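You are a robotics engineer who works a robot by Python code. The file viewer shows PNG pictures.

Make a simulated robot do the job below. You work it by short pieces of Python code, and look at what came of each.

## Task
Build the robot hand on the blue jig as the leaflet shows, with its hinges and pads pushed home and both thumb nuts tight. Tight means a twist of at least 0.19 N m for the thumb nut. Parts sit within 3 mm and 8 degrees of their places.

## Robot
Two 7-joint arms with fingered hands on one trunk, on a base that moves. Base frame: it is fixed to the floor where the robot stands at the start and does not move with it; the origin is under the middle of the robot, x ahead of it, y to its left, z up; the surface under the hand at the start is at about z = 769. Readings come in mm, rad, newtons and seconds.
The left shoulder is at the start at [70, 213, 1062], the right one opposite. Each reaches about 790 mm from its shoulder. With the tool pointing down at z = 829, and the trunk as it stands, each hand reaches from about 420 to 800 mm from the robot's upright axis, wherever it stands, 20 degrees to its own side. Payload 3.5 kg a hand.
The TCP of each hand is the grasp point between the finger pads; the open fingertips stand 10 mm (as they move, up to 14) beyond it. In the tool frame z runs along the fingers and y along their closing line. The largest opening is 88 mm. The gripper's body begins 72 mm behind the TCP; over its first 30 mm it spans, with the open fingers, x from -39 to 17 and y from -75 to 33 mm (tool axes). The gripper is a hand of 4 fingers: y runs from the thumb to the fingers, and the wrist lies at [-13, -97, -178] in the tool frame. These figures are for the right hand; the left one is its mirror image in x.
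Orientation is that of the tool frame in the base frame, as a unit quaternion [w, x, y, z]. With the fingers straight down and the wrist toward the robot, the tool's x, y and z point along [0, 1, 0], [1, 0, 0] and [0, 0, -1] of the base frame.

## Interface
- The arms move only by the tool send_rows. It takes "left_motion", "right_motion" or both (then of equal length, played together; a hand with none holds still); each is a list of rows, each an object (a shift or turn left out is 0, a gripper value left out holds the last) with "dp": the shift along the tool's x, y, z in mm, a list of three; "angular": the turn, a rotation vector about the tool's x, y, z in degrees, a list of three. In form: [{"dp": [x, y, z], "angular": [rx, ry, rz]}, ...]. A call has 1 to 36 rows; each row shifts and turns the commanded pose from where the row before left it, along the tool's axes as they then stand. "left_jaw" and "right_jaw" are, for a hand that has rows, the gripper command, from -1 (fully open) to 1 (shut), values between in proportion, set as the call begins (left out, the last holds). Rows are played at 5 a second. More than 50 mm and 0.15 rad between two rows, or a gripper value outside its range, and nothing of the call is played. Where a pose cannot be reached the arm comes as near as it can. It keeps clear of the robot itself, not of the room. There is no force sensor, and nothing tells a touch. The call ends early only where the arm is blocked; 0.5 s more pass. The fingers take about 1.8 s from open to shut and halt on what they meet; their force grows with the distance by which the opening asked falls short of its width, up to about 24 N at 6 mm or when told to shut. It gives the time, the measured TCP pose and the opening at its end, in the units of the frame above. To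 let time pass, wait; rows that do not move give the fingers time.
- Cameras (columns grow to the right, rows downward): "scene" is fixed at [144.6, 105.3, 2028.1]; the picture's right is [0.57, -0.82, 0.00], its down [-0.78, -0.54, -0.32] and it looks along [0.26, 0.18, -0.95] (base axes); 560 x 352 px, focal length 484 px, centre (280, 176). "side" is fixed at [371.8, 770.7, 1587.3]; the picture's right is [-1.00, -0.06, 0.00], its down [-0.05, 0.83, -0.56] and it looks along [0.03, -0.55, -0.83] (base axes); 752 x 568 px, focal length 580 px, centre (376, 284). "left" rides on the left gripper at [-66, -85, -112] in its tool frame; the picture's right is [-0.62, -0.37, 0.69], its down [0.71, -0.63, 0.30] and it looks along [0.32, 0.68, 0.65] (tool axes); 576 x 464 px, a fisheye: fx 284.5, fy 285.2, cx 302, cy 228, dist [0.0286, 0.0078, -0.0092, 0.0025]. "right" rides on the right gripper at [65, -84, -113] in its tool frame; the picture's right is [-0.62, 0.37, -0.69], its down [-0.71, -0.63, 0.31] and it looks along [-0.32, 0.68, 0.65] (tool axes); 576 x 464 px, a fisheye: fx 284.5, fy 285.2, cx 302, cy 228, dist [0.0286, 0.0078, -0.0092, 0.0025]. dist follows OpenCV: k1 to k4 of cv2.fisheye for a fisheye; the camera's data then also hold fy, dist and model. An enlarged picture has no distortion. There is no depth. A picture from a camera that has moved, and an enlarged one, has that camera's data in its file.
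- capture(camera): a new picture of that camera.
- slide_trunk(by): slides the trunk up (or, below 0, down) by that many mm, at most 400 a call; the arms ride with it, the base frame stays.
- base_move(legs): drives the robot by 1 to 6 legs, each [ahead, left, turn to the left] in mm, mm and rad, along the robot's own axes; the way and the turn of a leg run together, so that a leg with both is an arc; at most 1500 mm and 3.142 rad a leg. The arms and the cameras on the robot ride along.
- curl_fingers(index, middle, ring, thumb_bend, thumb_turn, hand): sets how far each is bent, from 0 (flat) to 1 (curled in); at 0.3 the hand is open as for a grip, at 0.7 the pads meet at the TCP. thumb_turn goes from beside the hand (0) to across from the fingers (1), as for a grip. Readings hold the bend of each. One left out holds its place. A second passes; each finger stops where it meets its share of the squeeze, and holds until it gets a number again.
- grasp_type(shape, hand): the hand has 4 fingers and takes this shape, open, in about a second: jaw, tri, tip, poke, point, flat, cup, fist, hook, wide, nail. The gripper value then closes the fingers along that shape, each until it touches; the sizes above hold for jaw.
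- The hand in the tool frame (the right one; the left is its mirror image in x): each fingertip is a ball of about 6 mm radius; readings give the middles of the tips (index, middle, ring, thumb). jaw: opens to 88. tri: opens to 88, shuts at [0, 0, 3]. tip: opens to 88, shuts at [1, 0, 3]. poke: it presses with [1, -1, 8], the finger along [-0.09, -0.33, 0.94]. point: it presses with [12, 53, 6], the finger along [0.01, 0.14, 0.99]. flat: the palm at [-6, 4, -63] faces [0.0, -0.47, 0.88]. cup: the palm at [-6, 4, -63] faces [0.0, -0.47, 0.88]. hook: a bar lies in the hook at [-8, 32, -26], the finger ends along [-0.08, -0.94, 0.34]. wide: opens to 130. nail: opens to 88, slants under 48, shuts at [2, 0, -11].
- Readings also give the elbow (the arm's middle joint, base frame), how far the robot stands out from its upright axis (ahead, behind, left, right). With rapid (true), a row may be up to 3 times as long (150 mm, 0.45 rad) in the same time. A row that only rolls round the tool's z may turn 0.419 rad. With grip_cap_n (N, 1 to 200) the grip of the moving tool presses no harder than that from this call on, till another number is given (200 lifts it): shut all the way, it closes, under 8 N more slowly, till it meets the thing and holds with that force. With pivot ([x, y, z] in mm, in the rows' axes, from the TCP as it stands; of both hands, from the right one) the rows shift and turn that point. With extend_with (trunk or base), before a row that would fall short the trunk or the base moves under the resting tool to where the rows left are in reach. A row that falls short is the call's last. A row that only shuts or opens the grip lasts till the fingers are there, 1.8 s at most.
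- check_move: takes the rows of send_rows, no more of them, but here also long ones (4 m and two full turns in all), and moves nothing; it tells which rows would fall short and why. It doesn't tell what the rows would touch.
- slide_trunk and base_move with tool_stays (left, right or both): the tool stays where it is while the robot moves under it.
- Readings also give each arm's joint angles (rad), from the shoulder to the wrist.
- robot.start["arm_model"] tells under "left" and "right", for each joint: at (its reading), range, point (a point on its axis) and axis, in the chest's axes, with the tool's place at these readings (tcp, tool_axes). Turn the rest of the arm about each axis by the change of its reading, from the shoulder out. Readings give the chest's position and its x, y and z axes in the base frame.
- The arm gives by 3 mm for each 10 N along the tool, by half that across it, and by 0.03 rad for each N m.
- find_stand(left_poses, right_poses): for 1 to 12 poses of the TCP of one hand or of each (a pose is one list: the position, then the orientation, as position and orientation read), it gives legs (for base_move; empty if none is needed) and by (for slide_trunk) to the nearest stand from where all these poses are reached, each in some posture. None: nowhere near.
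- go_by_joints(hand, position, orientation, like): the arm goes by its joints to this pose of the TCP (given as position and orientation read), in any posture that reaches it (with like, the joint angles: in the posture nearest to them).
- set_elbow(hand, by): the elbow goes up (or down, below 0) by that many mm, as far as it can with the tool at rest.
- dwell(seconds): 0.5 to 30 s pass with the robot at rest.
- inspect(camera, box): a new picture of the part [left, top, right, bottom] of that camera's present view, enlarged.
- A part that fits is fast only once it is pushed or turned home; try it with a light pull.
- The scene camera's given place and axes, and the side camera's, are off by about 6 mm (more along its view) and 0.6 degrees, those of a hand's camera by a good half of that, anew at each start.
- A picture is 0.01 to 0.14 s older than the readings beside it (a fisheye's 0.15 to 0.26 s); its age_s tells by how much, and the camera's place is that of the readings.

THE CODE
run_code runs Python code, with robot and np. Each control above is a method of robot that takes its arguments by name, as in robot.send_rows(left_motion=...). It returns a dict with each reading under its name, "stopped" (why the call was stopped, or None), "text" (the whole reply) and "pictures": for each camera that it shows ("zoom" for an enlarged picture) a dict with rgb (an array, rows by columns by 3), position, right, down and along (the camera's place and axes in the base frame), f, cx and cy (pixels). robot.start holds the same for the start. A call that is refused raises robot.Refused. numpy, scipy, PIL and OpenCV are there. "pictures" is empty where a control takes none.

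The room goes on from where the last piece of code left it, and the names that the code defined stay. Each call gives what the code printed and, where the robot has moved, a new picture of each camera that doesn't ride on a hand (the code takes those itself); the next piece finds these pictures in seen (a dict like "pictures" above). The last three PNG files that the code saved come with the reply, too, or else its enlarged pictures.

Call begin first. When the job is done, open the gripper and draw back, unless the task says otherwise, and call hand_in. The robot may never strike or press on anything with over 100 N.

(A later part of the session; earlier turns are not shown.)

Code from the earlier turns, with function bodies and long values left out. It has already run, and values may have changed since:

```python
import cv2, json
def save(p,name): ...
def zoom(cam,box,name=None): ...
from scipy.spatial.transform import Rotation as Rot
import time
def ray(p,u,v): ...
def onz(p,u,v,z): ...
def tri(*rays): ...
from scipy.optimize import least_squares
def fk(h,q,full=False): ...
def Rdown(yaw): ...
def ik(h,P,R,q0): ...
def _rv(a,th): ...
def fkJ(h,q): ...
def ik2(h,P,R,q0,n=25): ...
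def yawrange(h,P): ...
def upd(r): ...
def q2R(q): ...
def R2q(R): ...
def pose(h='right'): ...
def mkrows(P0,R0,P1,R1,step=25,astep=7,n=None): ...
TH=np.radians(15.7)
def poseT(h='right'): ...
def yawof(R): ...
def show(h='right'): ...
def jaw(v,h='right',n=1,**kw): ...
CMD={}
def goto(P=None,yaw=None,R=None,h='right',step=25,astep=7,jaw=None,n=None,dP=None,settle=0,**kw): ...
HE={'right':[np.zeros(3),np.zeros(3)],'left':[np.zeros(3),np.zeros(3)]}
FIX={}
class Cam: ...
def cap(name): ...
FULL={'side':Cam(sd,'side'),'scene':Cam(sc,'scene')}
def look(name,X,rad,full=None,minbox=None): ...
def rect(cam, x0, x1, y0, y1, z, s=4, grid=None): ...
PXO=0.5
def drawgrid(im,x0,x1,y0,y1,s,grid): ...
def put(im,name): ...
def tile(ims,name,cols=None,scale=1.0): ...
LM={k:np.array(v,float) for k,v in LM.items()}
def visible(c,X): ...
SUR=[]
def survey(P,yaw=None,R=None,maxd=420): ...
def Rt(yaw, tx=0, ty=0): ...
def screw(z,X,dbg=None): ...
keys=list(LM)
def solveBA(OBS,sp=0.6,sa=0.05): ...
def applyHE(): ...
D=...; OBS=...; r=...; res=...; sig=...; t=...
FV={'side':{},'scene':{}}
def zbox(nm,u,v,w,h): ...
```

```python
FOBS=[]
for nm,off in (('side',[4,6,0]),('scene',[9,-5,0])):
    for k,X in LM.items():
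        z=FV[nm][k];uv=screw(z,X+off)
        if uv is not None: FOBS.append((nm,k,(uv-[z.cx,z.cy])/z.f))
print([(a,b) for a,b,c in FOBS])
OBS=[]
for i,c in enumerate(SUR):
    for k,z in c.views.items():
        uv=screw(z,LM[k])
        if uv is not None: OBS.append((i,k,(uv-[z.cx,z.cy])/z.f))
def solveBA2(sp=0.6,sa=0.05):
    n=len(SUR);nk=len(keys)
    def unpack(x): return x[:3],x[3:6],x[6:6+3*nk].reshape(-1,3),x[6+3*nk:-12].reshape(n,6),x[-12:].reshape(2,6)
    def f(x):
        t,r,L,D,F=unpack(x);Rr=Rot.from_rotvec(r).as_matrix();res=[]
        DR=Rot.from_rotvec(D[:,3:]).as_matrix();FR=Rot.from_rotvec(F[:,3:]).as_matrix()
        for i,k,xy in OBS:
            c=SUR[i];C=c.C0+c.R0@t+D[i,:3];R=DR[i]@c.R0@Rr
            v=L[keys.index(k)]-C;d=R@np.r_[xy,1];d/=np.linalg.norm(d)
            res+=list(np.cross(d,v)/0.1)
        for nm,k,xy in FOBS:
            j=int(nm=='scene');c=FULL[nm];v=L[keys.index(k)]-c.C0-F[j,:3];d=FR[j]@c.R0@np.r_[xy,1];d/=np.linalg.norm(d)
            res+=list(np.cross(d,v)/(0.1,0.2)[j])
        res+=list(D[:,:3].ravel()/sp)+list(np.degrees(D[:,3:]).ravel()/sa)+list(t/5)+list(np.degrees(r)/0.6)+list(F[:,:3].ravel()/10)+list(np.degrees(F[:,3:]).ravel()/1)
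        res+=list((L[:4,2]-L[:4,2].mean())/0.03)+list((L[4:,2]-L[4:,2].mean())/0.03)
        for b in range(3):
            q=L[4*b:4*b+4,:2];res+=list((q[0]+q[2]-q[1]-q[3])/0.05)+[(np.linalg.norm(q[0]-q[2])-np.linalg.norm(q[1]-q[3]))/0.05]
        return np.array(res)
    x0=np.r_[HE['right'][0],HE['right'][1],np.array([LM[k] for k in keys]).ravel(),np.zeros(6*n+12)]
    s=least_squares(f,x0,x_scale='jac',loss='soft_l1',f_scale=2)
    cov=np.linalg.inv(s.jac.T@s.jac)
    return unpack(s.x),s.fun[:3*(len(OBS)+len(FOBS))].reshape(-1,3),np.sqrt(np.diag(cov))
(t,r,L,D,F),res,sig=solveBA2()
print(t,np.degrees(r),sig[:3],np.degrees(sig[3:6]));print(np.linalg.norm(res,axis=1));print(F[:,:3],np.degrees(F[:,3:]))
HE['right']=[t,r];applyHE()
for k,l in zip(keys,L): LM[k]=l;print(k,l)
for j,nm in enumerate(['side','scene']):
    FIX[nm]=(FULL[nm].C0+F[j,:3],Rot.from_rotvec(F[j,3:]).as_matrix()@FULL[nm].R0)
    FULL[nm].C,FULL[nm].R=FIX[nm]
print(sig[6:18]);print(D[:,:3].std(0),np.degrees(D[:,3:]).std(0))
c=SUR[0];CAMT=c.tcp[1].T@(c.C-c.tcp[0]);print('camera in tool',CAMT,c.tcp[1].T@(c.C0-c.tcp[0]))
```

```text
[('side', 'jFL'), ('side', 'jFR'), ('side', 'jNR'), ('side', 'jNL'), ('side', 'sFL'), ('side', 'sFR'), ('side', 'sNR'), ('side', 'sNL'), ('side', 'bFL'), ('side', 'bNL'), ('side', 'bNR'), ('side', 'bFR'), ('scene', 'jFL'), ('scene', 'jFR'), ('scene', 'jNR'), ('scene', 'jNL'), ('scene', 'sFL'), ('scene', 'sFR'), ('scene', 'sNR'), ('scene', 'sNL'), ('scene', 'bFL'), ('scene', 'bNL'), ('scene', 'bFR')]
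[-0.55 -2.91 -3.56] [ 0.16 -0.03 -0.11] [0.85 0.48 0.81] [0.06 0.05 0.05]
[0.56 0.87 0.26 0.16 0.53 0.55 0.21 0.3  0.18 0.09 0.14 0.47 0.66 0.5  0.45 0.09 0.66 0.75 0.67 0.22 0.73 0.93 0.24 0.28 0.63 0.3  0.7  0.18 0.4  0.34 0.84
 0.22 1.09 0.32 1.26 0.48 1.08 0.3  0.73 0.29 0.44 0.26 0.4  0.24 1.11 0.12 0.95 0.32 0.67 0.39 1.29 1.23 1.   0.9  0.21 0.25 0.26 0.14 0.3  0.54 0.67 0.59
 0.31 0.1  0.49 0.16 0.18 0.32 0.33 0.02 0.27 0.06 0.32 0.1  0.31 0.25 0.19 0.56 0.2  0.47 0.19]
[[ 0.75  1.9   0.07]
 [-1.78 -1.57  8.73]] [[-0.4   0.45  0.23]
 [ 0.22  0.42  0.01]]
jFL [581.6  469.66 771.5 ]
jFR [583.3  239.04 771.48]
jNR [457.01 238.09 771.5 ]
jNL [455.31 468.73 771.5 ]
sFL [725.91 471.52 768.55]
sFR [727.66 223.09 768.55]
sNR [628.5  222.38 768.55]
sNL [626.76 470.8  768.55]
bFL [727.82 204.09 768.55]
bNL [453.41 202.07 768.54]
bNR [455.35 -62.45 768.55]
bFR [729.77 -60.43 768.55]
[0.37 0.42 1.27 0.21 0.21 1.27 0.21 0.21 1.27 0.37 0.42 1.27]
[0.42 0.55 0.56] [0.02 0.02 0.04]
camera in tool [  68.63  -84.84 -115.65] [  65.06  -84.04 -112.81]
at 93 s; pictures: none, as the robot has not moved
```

```python
dth=np.arctan2(LM['jNL'][0]-LM['jNR'][0],LM['jNL'][1]-LM['jNR'][1])*-1; print(np.degrees(dth))
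Q=Rot.from_rotvec([0,0,-dth]).as_matrix()
TH=TH+dth;RT=np.array([[np.cos(TH),-np.sin(TH),0],[np.sin(TH),np.cos(TH),0],[0,0,1]])
for k in LM: LM[k]=Q@LM[k]
CMD['right']=[Q@CMD['right'][0],Q@CMD['right'][1]]
for nm in FIX:
    FIX[nm]=(Q@FIX[nm][0],Q@FIX[nm][1]);FULL[nm].C,FULL[nm].R=FIX[nm]
for k in keys:print(k,LM[k])
ZB=768.4;ZJ=771.3
def localize(c,nmax=3,skip=(),verbose=True):
    # c: full fisheye picture; returns translation correction
    cand=sorted([(np.linalg.norm(X-c.C),k) for k,X in LM.items() if visible(c,X) and k not in skip and np.linalg.norm(X-c.C)<400])
    A=np.eye(3)/0.6**2;b=np.zeros(3);used=[]
    for _,k in cand:
        if len(used)>=nmax:break
        z=zbox(c.name,*c.proj(LM[k]),90,90);uv=screw(z,LM[k])
        if uv is None: continue
        o,d=z.ray(*uv);M=(np.eye(3)-np.outer(d,d))/0.15**2
        if np.linalg.norm(np.cross(d,LM[k]-o))>3.5: continue
        A+=M;b+=M@(LM[k]-o);used.append(k)
    dx=np.linalg.solve(A,b)
    if verbose: print('loc',used,dx)
    return dx
def hview(targets,loc=True,h='right',**kw):
    c=cap(h);dx=localize(c,**kw) if loc else np.zeros(3)
    out=[]
    for X,rad in targets:
        z=look(h,X,rad,c);z.C=z.C+dx;z.dx=dx;z.tcp=(z.tcp[0]+dx,z.tcp[1]);out.append(z)
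    return out
def camover(x,y,z,yaw=0):
    R=Rdown(yaw);p=np.array([x,y,0])-R@CAMT;return [p[0],p[1],z]
goto([520,100,930],0)
goto(camover(520,290,850),0,settle=3)
PV=hview([([480,270,775],25),([565,270,775],25),([480,322,775],25),([565,322,775],25),([565,375,775],25),([520,415,775],35)])
tile(PV,'a.png',cols=3,scale=0.7)
```

```text
0.4224515028207494
jFL [585.05 465.36 771.5 ]
jFR [585.05 234.73 771.48]
jNR [458.76 234.72 771.5 ]
jNL [458.76 465.36 771.5 ]
sFL [729.37 466.15 768.55]
sFR [729.29 217.72 768.55]
sNR [630.12 217.74 768.55]
sNL [630.21 466.17 768.55]
bFL [729.31 198.71 768.55]
bNL [454.89 198.72 768.54]
bNR [454.87 -65.8  768.55]
bFR [729.3  -65.81 768.55]
loc ['jFR', 'sNR', 'sFL'] [ 0.63  0.9  -0.69]
Traceback (most recent call last):
  File "code21", line 35, in <module>
    PV=hview([([480,270,775],25),([565,270,775],25),([480,322,775],25),([565,322,775],25),([565,375,775],25),([520,415,775],35)])
  File "code21", line 29, in hview
    z=look(h,X,rad,c);z.C=z.C+dx;z.dx=dx;z.tcp=(z.tcp[0]+dx,z.tcp[1]);out.append(z)
  File "code13", line 57, in look
    return Cam(robot.inspect(camera=name,box=box)['pictures']['zoom'],name)
               ~~~~~~~~~~~~~^^^^^^^^^^^^^^^^^^^^^
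Refused: the box must be [left, top, right, bottom]
at 97 s; pictures: scene, side, 233_zoom.png, 234_zoom.png, 235_zoom.png
```

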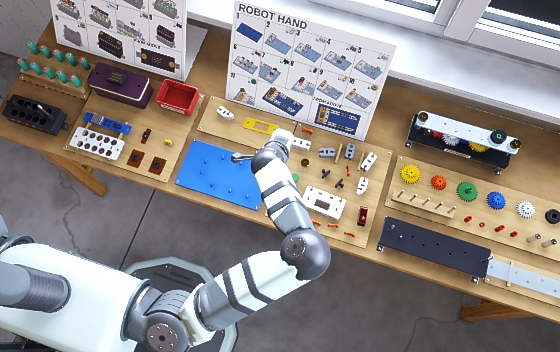

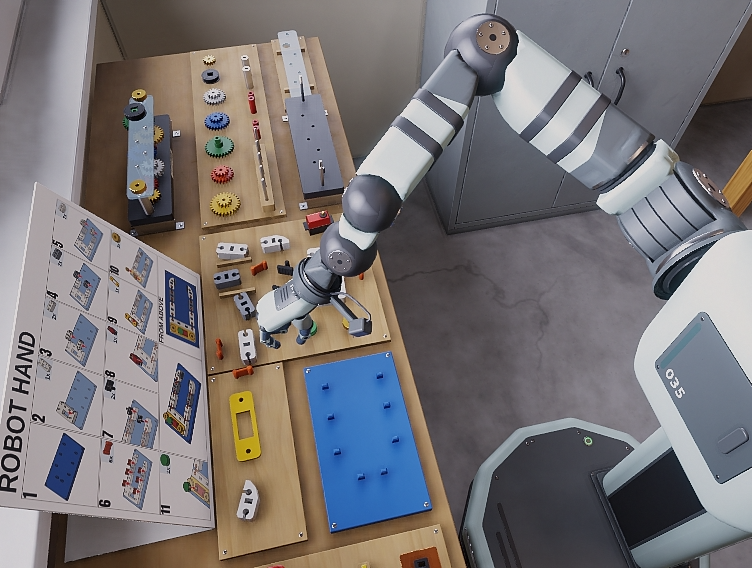

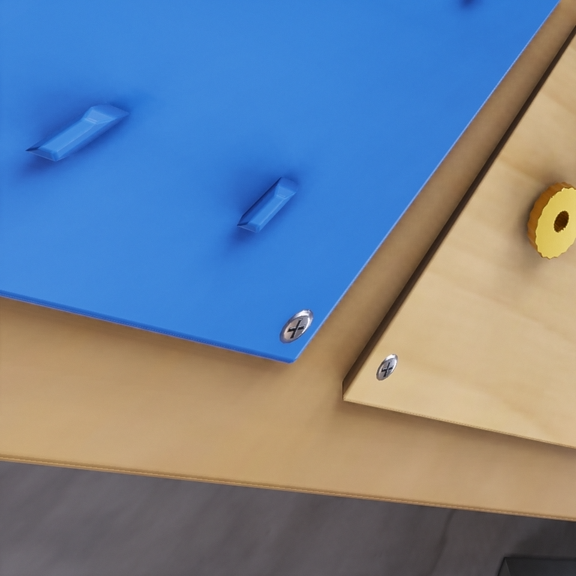

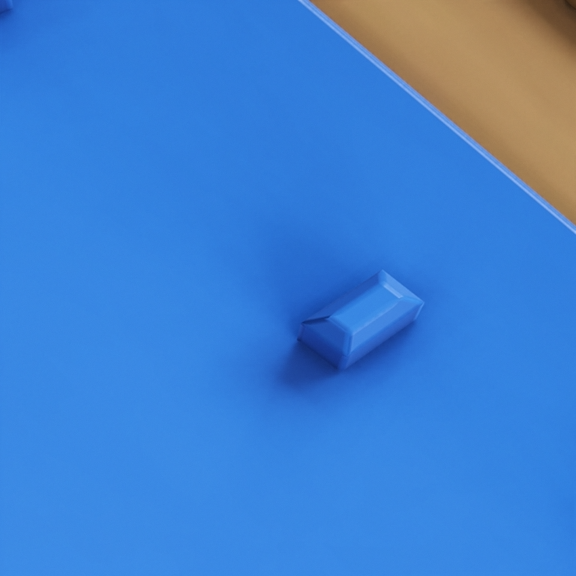

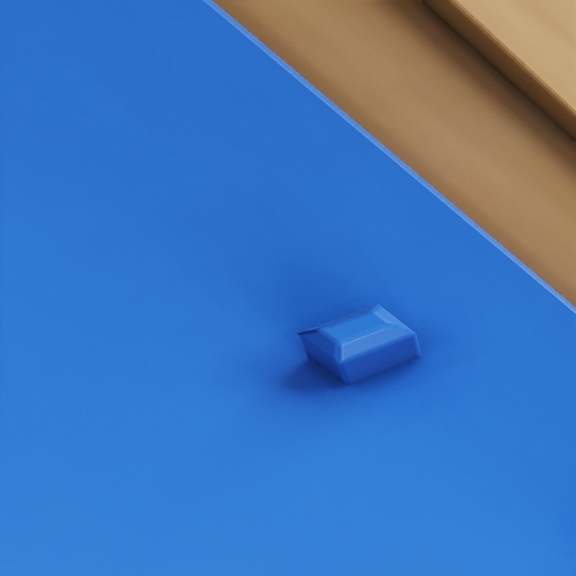

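```python
def look(name,X,rad,full=None):
    if full is None: full=FULL[name] if name in FULL else cap(name)
    X=np.array(X,float);u,v=full.proj(X);d=np.linalg.norm(X-full.C)
    w=2*rad/d*full.f
    if name=='side': w=max(w,94);return zbox(name,u,v,w*752/568,w)
    if name=='scene': w=max(w,58);return zbox(name,u,v,w*560/352,w)
    w=min(max(w,80),300);return zbox(name,u,v,w,w)
goto([600,0,900],0,settle=3)
V1=hview([([527,63,785],65),([676,175,785],30),([672,98,785],30),([627,150,780],20),([573,166,780],20),([507,170,780],20)])
S1=[look('side',X,r) for X,r in [([527,63,785],65),([660,150,785],30)]]
ims=[]
for z in (784,786,788):
    ims+= [rect(V1[0],490,570,-5,130,z,4,10),rect(S1[0],490,570,-5,130,z,4,10)]
tile(ims,'a.png',cols=2)
tile(V1,'b.png',cols=3,scale=0.8)
```

```text
loc ['bFL', 'sFR'] [ 1.04 -0.29  0.71]
at 100 s; pictures: scene, side, a.png, b.png
```

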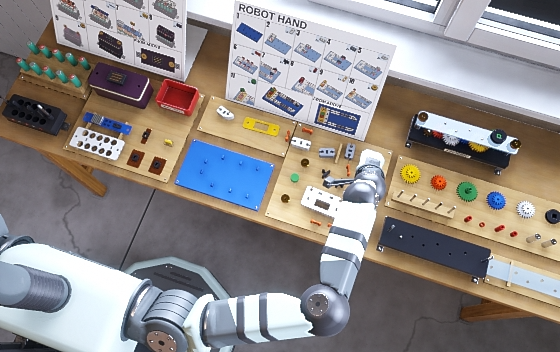

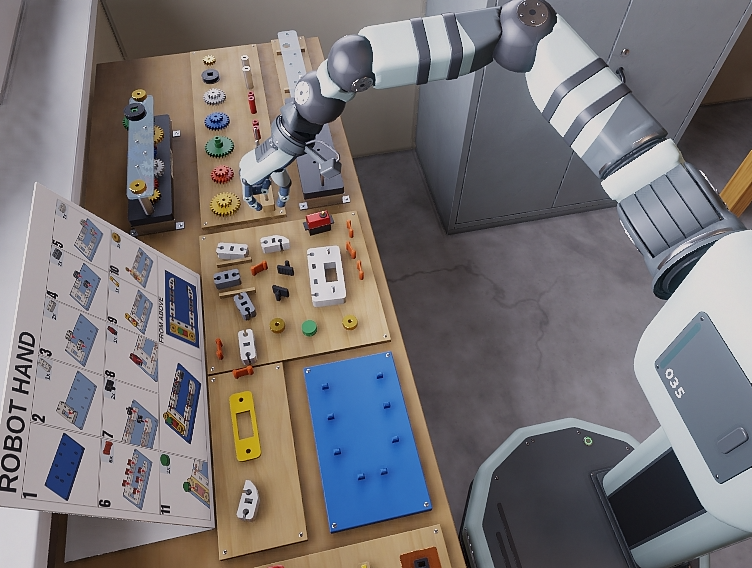

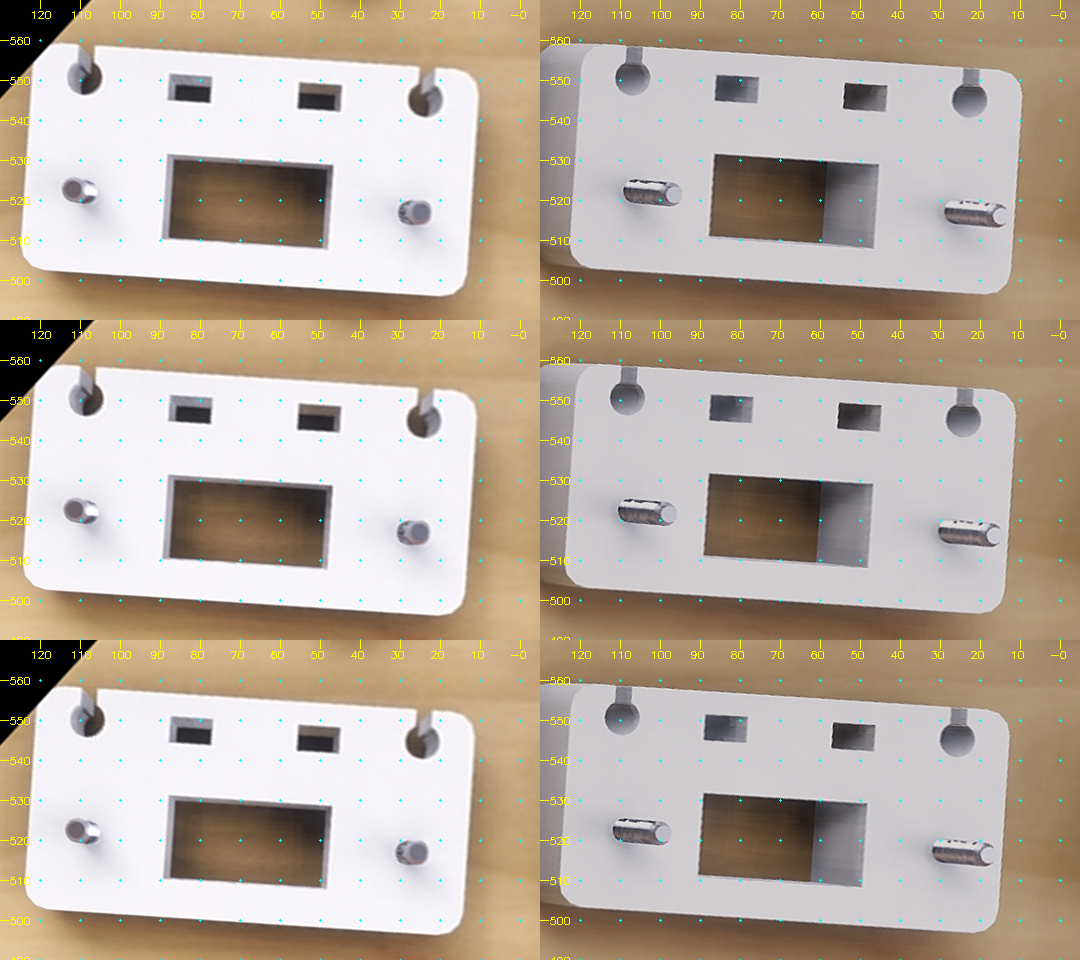

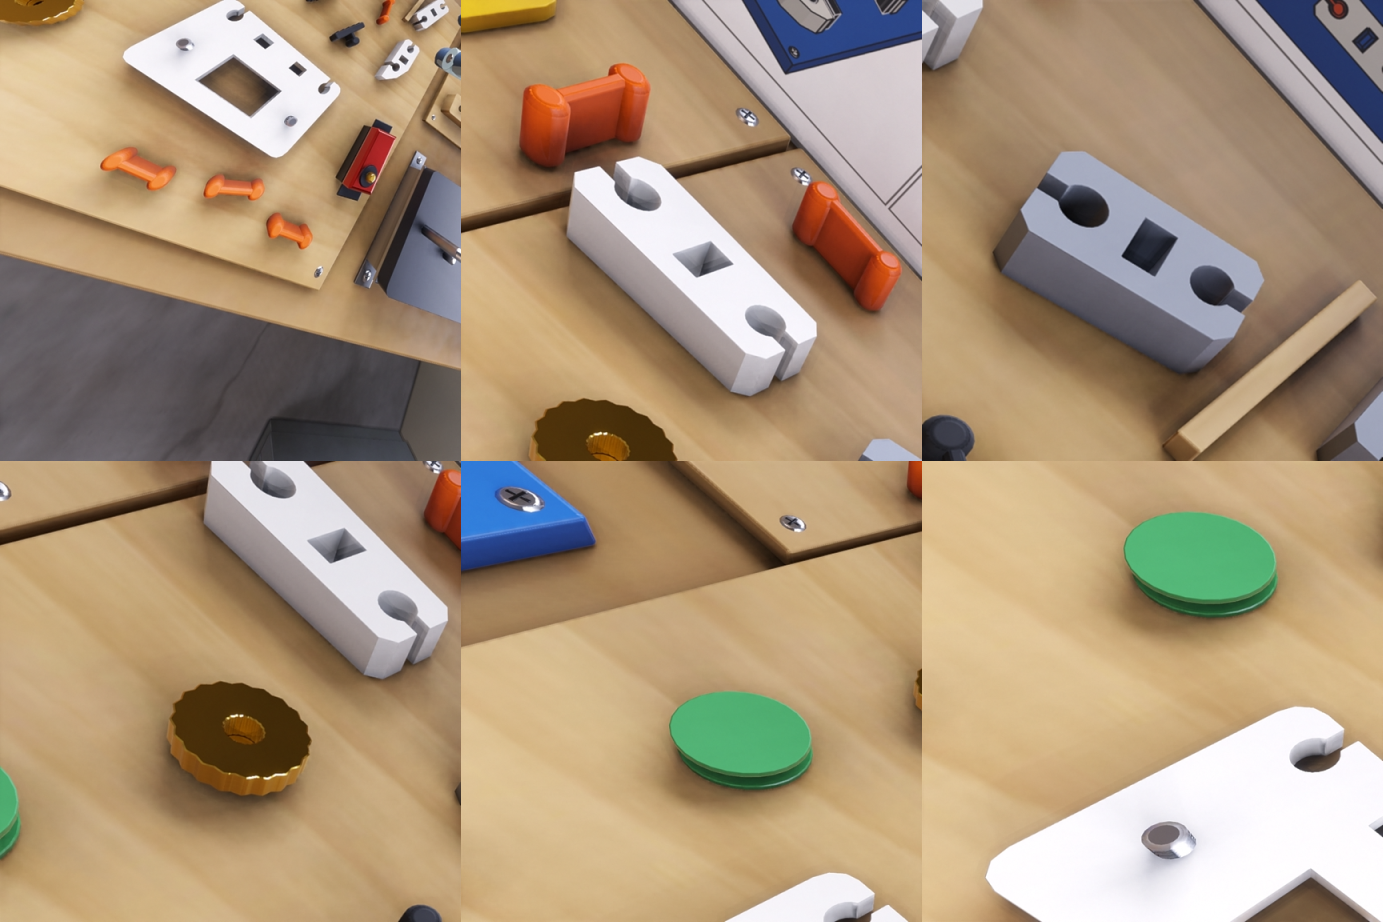

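```python
from scipy.ndimage import map_coordinates, gaussian_filter
def arc(cx,cy,r,a0,a1,n): 
    a=np.radians(np.linspace(a0,a1,n));return np.stack([cx+r*np.cos(a),cy+r*np.sin(a)],1)
def circ(cx,cy,r,n=24): return arc(cx,cy,r,0,360*(n-1)/n,n)
def box2(cx,cy,a,b): return np.array([[cx+a/2,cy+b/2],[cx-a/2,cy+b/2],[cx-a/2,cy-b/2],[cx+a/2,cy-b/2]])
def at(p,z): return np.c_[p,np.full(len(p),z)]
def keyh(cx,cy,r,s,ang,d):
    # keyhole notch for a CCW outline; slot opens in direction ang, to distance d from centre
    al=np.degrees(np.arcsin(s/2/r));p=np.vstack([[d,-s/2],arc(0,0,r,-al,-360+al,17),[d,s/2]])
    c,sn=np.cos(np.radians(ang)),np.sin(np.radians(ang));return p@np.array([[c,sn],[-sn,c]])+[cx,cy]
def prism(outer,holes,H,z0=0):
    return {'loops':[at(outer,H)]+[at(h,H) for h in holes],'hulls':[np.vstack([at(outer,H),at(outer,z0)])],'solids':[(outer,holes,z0,H)],'hullvert':True}
def g_link(p):
    L,W,c,a=p['L']/2,p['W']/2,p['c'],p['L']/2-p['e']
    o=np.vstack([[L,-W+c],keyh(a,0,p['r'],p['s'],0,L-a),[L,W-c],[L-c,W],[-L+c,W],[-L,W-c],keyh(-a,0,p['r'],p['s'],180,L-a),[-L,-W+c],[-L+c,-W],[L-c,-W]])
    return prism(o,[box2(0,0,p['hx'],p['hy'])],p['H'])
def g_palm(p): # x: toward the fingers, origin between the peg holes
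    x1,x0,W,r=p['x1'],p['x0'],p['W']/2,p['cr']
    o=np.vstack([arc(x1-r,-W+r,r,-90,0,4),keyh(p['kx'],-p['ky'],p['r'],p['s'],0,x1-p['kx']),keyh(p['kx'],p['ky'],p['r'],p['s'],0,x1-p['kx']),arc(x1-r,W-r,r,0,90,4),arc(x0+r,W-r,r,90,180,4),arc(x0+r,-W+r,r,180,270,4)])
    g=prism(o,[box2(0,p['py'],p['hx'],p['hy']),box2(0,-p['py'],p['hx'],p['hy']),box2(p['wx'],0,p['ww'],p['wl'])],p['H'])
    for sg in(1,-1):
        c=circ(p['sx'],sg*p['sy'],p['sr'],12);g['solids'].append((c,[],p['H'],p['H']+p['sh']))
        g['loops'].append(at(circ(p['sx'],sg*p['sy'],p['st'],12),p['H']+p['sh']))
    return g
MOD={'linkW':[g_link,dict(L=52,W=22,c=3,e=7,r=4.3,s=3.8,hx=6.4,hy=10.4,H=18)],
     'linkG':[g_link,dict(L=44,W=22,c=3,e=7,r=4.3,s=3.8,hx=6.4,hy=10.4,H=18)],
     'palm':[g_palm,dict(x1=9,x0=-47,W=110,cr=6,kx=1.5,ky=42,r=4.3,s=3.8,py=16,hx=6.4,hy=10.4,wx=-27,ww=20.6,wl=40.6,H=18,sx=-27,sy=42,sr=3,sh=14,st=2.2)]}
def Rp(ps): return Rot.from_rotvec(np.radians([ps[4],ps[5],0])).as_matrix()@_rv([0,0,1],np.radians(ps[3]))
def W3(V,ps): return V@Rp(ps).T+ps[:3]
def verts(g): return np.vstack(g.get('loops',[])+g.get('hulls',[]))
def inpoly(P,poly):
    x,y=P[:,0:1],P[:,1:2];a=poly;b=np.roll(poly,-1,0)
    with np.errstate(all='ignore'):
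        return (((a[:,1]>y)!=(b[:,1]>y))&(x<(b[:,0]-a[:,0])*(y-a[:,1])/(b[:,1]-a[:,1])+a[:,0])).sum(1)%2==1
def occluded(Xw,C,g,ps):
    R=Rp(ps);X=(Xw-ps[:3])@R;c=(C-ps[:3])@R;d=c-X;d/=np.linalg.norm(d,axis=1)[:,None];occ=np.zeros(len(X),bool)
    for outer,holes,z0,z1 in g.get('solids',[]):
        for fr in (1,.75,.5,.25,0.02):
            z=z0+(z1-z0)*fr;t=(z-X[:,2])/d[:,2];m=(t>0.6)&~occ
            if not m.any():continue
            P=(X+d*t[:,None])[m,:2];ins=inpoly(P,outer)
            for h in holes: ins&=~inpoly(P,h)
            occ[np.where(m)[0][ins]]=True
    return occ
def fingercaps(cam_tcp,tips):
    P,R=cam_tcp;caps=[];tips=np.array(tips)
    for i in range(3):
        if tips[i,2]>-25: caps+=[(tips[i],tips[i]+[0,5,-16],7),(tips[i]+[0,5,-16],np.array([tips[i,0],max(tips[i,1],22)+8,-45]),9),(np.array([tips[i,0],max(tips[i,1],22)+8,-45]),np.array([tips[i,0],15,-85]),11)]
    t=tips[3];caps+=[(t,t+[0,-6,-15],7.5),(t+[0,-6,-15],np.array([0,t[1]*.4-24,-42]),10),(np.array([0,t[1]*.4-24,-42]),np.array([0,-40,-75]),16),(np.array([-10,0,-90]),np.array([-13,-97,-178]),34)]
    return [(R@a+P,R@b+P,r) for a,b,r in caps]
def capocc(X,C,caps):
    occ=np.zeros(len(X),bool);d=C-X;Ld=np.linalg.norm(d,axis=1);d/=Ld[:,None]
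    for a,b,r in caps:
        for s in np.linspace(0,1,8):
            v=a+(b-a)*s-X;t=(v*d).sum(1);occ|=(t>-2)&(t<Ld-20)&(np.linalg.norm(v-d*t[:,None],axis=1)<r)
    return occ
def samples(g,ps,cam,others=(),ds=0.8):
    V=W3(verts(g),ps);uv=cam.proj(V);I=[];J=[];K=[];o=0;hs=[]
    for l in g.get('loops',[]):
        n=len(l);I+=list(o+np.arange(n));J+=list(o+(np.arange(n)+1)%n);K+=[-1]*n;o+=n
    for k,h in enumerate(g.get('hulls',[])):
        idx=cv2.convexHull(uv[o:o+len(h)].astype(np.float32),returnPoints=False).ravel()+o;hs.append(uv[idx])
        for a,b in zip(idx,np.roll(idx,-1)):
            if g.get('hullvert') and abs(h[a-o,2]-h[b-o,2])<0.5: continue
            I.append(a);J.append(b);K.append(k)
        o+=len(h)
    I,J,K=map(np.array,(I,J,K));Ln=np.linalg.norm(V[I]-V[J],axis=1);n=np.maximum(1,np.round(Ln/ds)).astype(int)*(Ln>0.15)
    w=np.concatenate([(np.arange(m)+.5)/max(m,1) for m in n]);I,J,K=np.repeat(I,n),np.repeat(J,n),np.repeat(K,n)
    X=V[I]*(1-w[:,None])+V[J]*w[:,None];p=cam.proj(X);H,Wd=cam.rgb.shape[:2]
    ok=(p[:,0]>6)&(p[:,0]<Wd-6)&(p[:,1]>6)&(p[:,1]<H-6)
    for k,h in enumerate(hs): ok&=~((K>=0)&(K!=k)&inpoly(p,h))
    ok&=~(occluded(X,cam.C,g,ps)&(K<0))
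    for g2,ps2 in others: ok&=~occluded(X,cam.C,g2,ps2)
    if getattr(cam,'caps',None): ok&=~capocc(X,cam.C,cam.caps)
    return I[ok],J[ok],w[ok]
def prep(cam):
    if not hasattr(cam,'lab'):
        lab=cv2.cvtColor(np.ascontiguousarray(cam.rgb).astype(np.float32)/255,cv2.COLOR_RGB2Lab);lab[...,0]*=0.8
        cam.lab=cv2.GaussianBlur(lab,(0,0),0.8)
    return cam.lab
def profiles(cam,V,I,J,w,rng,dstep=0.05):
    X=V[I]*(1-w[:,None])+V[J]*w[:,None];p=cam.proj(X);T=V[J]-V[I];T/=np.linalg.norm(T,axis=1)[:,None]
    t=cam.proj(X+0.1*T)-p;t/=np.linalg.norm(t,axis=1)[:,None]+1e-9;nrm=np.c_[t[:,1],-t[:,0]]
    v=X-cam.C;N3=np.cross(T,v);N3/=np.linalg.norm(N3,axis=1)[:,None]+1e-9
    sc=np.abs(((cam.proj(X+0.1*N3)-p)*nrm).sum(1))*10+1e-6   # px per mm
    s=np.arange(-rng-dstep,rng+1.5*dstep,dstep);lab=prep(cam);acc=0
    for off in(-0.2,0,0.2):
        q=(p[:,None]+(s[None,:,None]*nrm[:,None]+off*t[:,None])*sc[:,None,None]-PXO).astype(np.float32)
        acc=acc+cv2.remap(lab,q[...,0],q[...,1],cv2.INTER_LINEAR,borderMode=cv2.BORDER_REPLICATE)/3
    G=np.linalg.norm(acc[:,2:]-acc[:,:-2],axis=2)/(2*dstep*sc[:,None])
    G=gaussian_filter(G,(0,1.2))
    return p,nrm,sc,s[1:-1],G
def fit(name,inst,free=(0,1,3),shape=(),rngs=(2.5,1.5,1,0.6,0.4,0.4),others=(),prior=None,verbose=True):
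    """inst: list of [pose, views]; poses are changed in place"""
    gf,par=MOD[name];free=list(free);nf=len(free);pri=[i[0].copy() for i in inst]
    for rng in rngs:
        g=gf(par);M=[]
        for k,(ps,views) in enumerate(inst):
            V=W3(verts(g),ps)
            for cam in views:
                I,J,w=samples(g,ps,cam,others)
                if len(I)==0: continue
                p,nrm,sc,s,G=profiles(cam,V,I,J,w,rng)
                pk=np.zeros_like(G);pk[:,1:-1]=G[:,1:-1]*((G[:,1:-1]>=G[:,:-2])&(G[:,1:-1]>G[:,2:]))
                j=(pk*np.exp(-0.5*(s/rng)**2*1.5)).argmax(1);st=pk[np.arange(len(j)),j];ok=st>0.5
                q=p+nrm*(s[j]*sc)[:,None];wt=np.minimum(st/3,1)**.5*np.minimum(sc/5,1)**.5
                M.append((k,cam,I[ok],J[ok],w[ok],q[ok],nrm[ok],sc[ok],wt[ok],len(I)))
        def un(x):
            pp=dict(par);pp.update(zip(shape,x[nf*len(inst):]));PS=[]
            for k,(ps,_) in enumerate(inst):
                a=ps.copy();a[free]=x[k*nf:k*nf+nf];PS.append(a)
            return pp,PS
        def f(x,raw=False):
            pp,PS=un(x);V0=verts(gf(pp)) if shape else verts(g);Vs=[W3(V0,a) for a in PS];res=[]
            for k,cam,I,J,w,q,nrm,sc,wt,_ in M:
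                V=Vs[k];res.append(((cam.proj(V[I]*(1-w[:,None])+V[J]*w[:,None])-q)*nrm).sum(1)/sc*(1 if raw else wt))
            if raw:return res
            res.append((x-x0)*0.02)
            if prior is not None:
                for a,b in zip(PS,pri): res.append((a-b)*np.array(prior))
            return np.concatenate(res)
        x0=np.r_[np.concatenate([ps[free] for ps,_ in inst]),[par[k] for k in shape]].astype(float)
        s_=least_squares(lambda d:f(x0+d),np.zeros(len(x0)),loss='cauchy',f_scale=max(0.08,rng/5),diff_step=None,max_nfev=12)
        pp,PS=un(x0+s_.x);par.update(pp)
        for (ps,_),a in zip(inst,PS): ps[:]=a
    res=f(x0+s_.x,True)
    q=[(m[1].name,m[-1],int((np.abs(r)<0.2).sum())) for m,r in zip(M,res)]
    if verbose:
        print(name,[i[0][:6].round(2).tolist() for i in inst],q)
        if shape: print({k:round(float(par[k]),2) for k in shape})
    return q
def search(name,ps,views,rx=3,ra=6,others=(),step=0.5,astep=2):
    g=MOD[name][0](MOD[name][1]);best=(-1,None)
    d=np.arange(-rx,rx+.01,step);DX=np.stack(np.meshgrid(d,d,[0]),-1).reshape(-1,3)
    for da in np.arange(-ra,ra+.01,astep):
        a=ps.copy();a[3]+=da;V=W3(verts(g),a);tot=np.zeros(len(DX))
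        for cam in views:
            I,J,w=samples(g,a,cam,others,1.2)
            if len(I)==0: continue
            p,nrm,sc,s,G=profiles(cam,V,I,J,w,rx*1.5+0.5,0.1);G=gaussian_filter(np.minimum(G,6),(0,2))
            X=V[I]*(1-w[:,None])+V[J]*w[:,None]
            off=((cam.proj(X[None]+DX[:,None])-p)*nrm).sum(2)/sc
            j=np.clip(np.round((off-s[0])/0.1).astype(int),0,len(s)-1);tot+=G[np.arange(len(I))[None],j].sum(1)
        k=tot.argmax()
        if tot[k]>best[0]: b=a.copy();b[:3]+=DX[k];best=(tot[k],b)
    ps[:]=best[1];return ps
def over(cam,items,crop=None,size=460,others=()):
    im=np.ascontiguousarray(cam.rgb).copy();pts=[]
    for it in items:
        name,ps=it[:2];g=MOD[name][0](MOD[name][1]);V=W3(verts(g),ps);I,J,w=samples(g,ps,cam,others,1.0)
        pts.append((cam.proj(V[I]*(1-w[:,None])+V[J]*w[:,None]),it[2] if len(it)>2 else (0,255,0),cam.proj(V)))
    if crop is None:
        al=np.vstack([p[2] for p in pts]);c=(al.min(0)+al.max(0))/2;h=(al.max(0)-al.min(0)).max()/2*1.2+5
    else:
        c=cam.proj(np.array(crop[0],float));h=crop[1]*cam.f/((np.array(crop[0])-cam.C)@cam.R[:,2])
    k=size/(2*h);o=c-h
    im=cv2.warpAffine(im,np.array([[k,0,-o[0]*k+0.5*k-0.5],[0,k,-o[1]*k+0.5*k-0.5]]),(size,size),flags=cv2.INTER_CUBIC)
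    for p,col,_ in pts:
        for u,v in (p-o)*k-0.5: cv2.circle(im,(int(u*16),int(v*16)),12,col,-1,cv2.LINE_AA,4)
    return im
def P6(x,y,z,yaw): return np.array([x,y,z,yaw,0,0],float)
PART={'palm':['palm',P6(546.8,66,ZB,-4)],'W1':['linkW',P6(676,177,ZB,90)],'G1':['linkG',P6(671,98,ZB,-73)]}
S1.append(look('side',[675,150,785],50));C1=[look('scene',[527,63,785],70),look('scene',[675,140,785],70)]
t0=time.time()
for k,vs in (('palm',[V1[0],S1[0],C1[0]]),('W1',[V1[1],S1[2],C1[1]]),('G1',[V1[2],S1[2],C1[1]])):
    nm,ps=PART[k];search(nm,ps,vs,5,6);fit(nm,[[ps,vs]]);fit(nm,[[ps,vs]],shape=[s for s in MOD[nm][1] if s!='sr'],rngs=(2,1.5,1,.6,.4,.4))
print(time.time()-t0)
tile([over(V1[0],[PART['palm']]),over(V1[1],[PART['W1']]),over(V1[2],[PART['G1']]),over(S1[0],[PART['palm']]),over(S1[2],[PART['W1']]),over(S1[2],[PART['G1']])],'a.png',cols=3)
```

```text
palm [[546.67, 66.56, 768.4, -3.78, 0.0, 0.0]] [('right', 717, 357), ('side', 778, 542), ('scene', 783, 391)]
palm [[546.66, 66.37, 768.4, -3.74, 0.0, 0.0]] [('right', 717, 464), ('side', 779, 700), ('scene', 783, 436)]
{'x1': 9.11, 'x0': -47.05, 'W': 110.44, 'cr': 6.13, 'kx': 1.08, 'ky': 42.13, 'r': 4.37, 's': 4.07, 'py': 16.06, 'hx': 6.44, 'hy': 10.62, 'wx': -27.03, 'ww': 20.91, 'wl': 41.09, 'H': 17.83, 'sx': -27.15, 'sy': 40.33, 'sh': 15.61, 'st': 2.09}
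linkW [[671.45, 176.99, 768.4, 90.84, 0.0, 0.0]] [('right', 334, 289), ('side', 334, 276), ('scene', 334, 223)]
linkW [[671.43, 177.0, 768.4, 90.85, 0.0, 0.0]] [('right', 340, 340), ('side', 340, 335), ('scene', 340, 252)]
{'L': 52.11, 'W': 22.0, 'c': 2.97, 'e': 8.02, 'r': 4.39, 's': 4.05, 'hx': 6.67, 'hy': 10.66, 'H': 18.05}
linkG [[668.67, 100.28, 768.4, -71.87, 0.0, 0.0]] [('right', 314, 167), ('side', 314, 189), ('scene', 314, 167)]
linkG [[668.6, 100.41, 768.4, -71.75, 0.0, 0.0]] [('right', 310, 310), ('side', 310, 298), ('scene', 310, 202)]
{'L': 42.11, 'W': 21.95, 'c': 3.0, 'e': 8.03, 'r': 4.4, 's': 4.07, 'hx': 6.7, 'hy': 10.63, 'H': 18.03}
6.712874174118042
at 100 s; pictures: a.png
```

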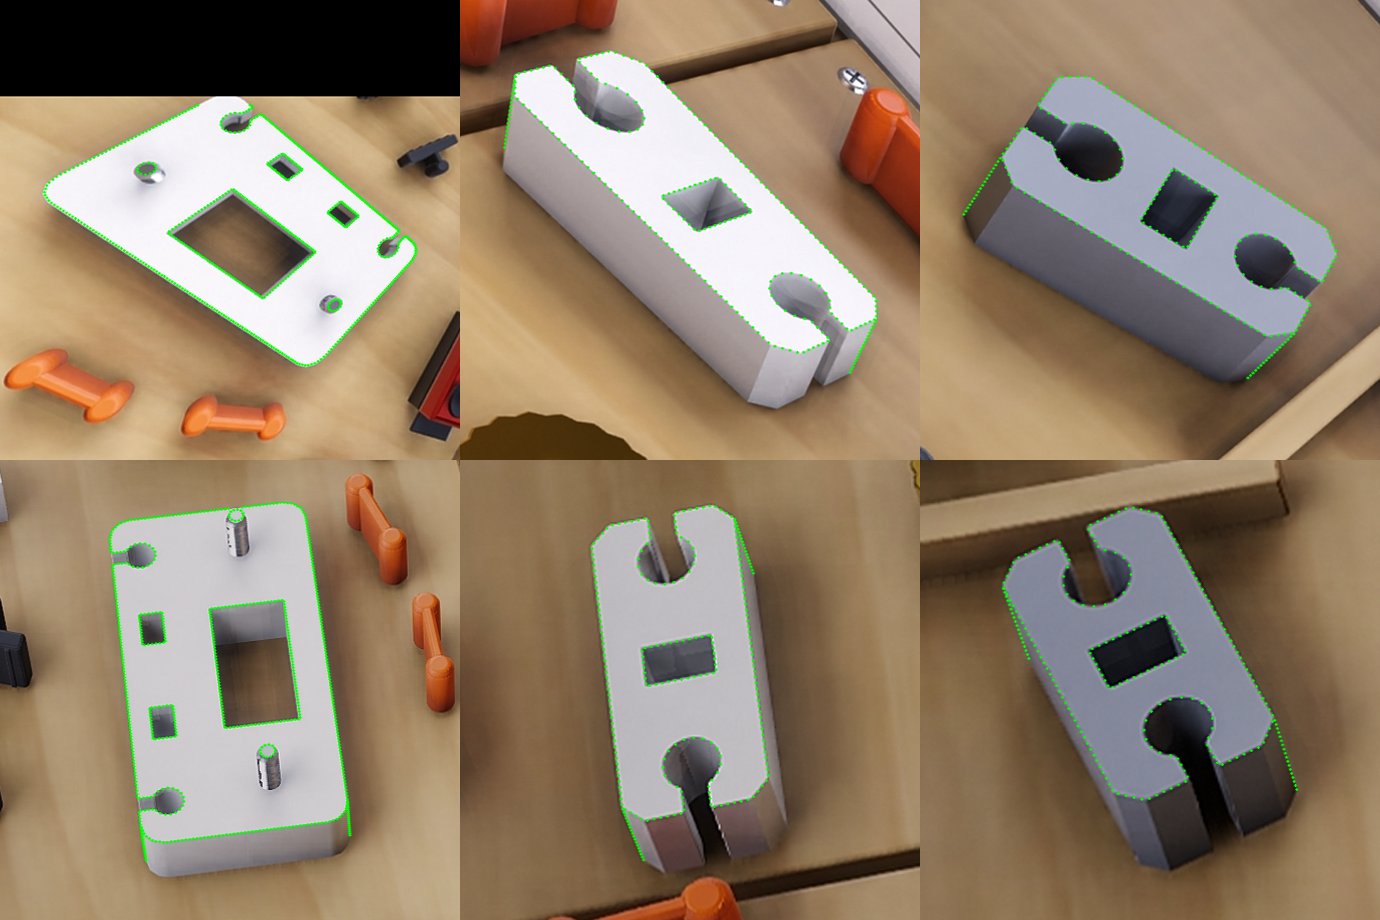

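```python
MOD['linkW'][1].update(L=52.1,W=22,c=3,e=8,r=4.4,s=4.05,hx=6.65,hy=10.65,H=18)
MOD['linkG'][1].update(L=42.1,W=22,c=3,e=8,r=4.4,s=4.05,hx=6.65,hy=10.65,H=18)
MOD['palm'][1].update(H=18,hx=6.65,hy=10.65,W=110.25,ky=42.1,sy=40.1)
goto([640,-100,900],0,settle=3)
V2=hview([([608,-14,780],30),([600,45,778],22),([610,88,778],22),([642,27,778],22),([695,38,780],30),([683,-18,780],32),([525,-45,790],35)])
S2=[look('side',X,r) for X,r in [([610,20,780],50),([680,20,780],50),([500,-20,780],60),([692,415,780],40),([688,305,770],60),([700,200,780],50),([480,60,780],50),([560,160,780],80)]]
C2=[look('scene',X,r) for X,r in [([610,20,780],70),([680,20,780],70),([490,10,780],80),([692,415,780],40),([688,305,770],70),([700,200,780],50),([560,160,780],80)]]
tile(V2,'a.png',cols=4,scale=0.62)
tile([rect(V2[0],580,640,-45,15,786.4,8,10),rect(S2[3],662,722,385,445,786.4,8,10),rect(S2[4],660,720,245,365,771.4,6,10)],'b.png',cols=3)
```

```text
loc ['bFR'] [ 0.24 -1.22  0.34]
at 102 s; pictures: scene, side, a.png
```

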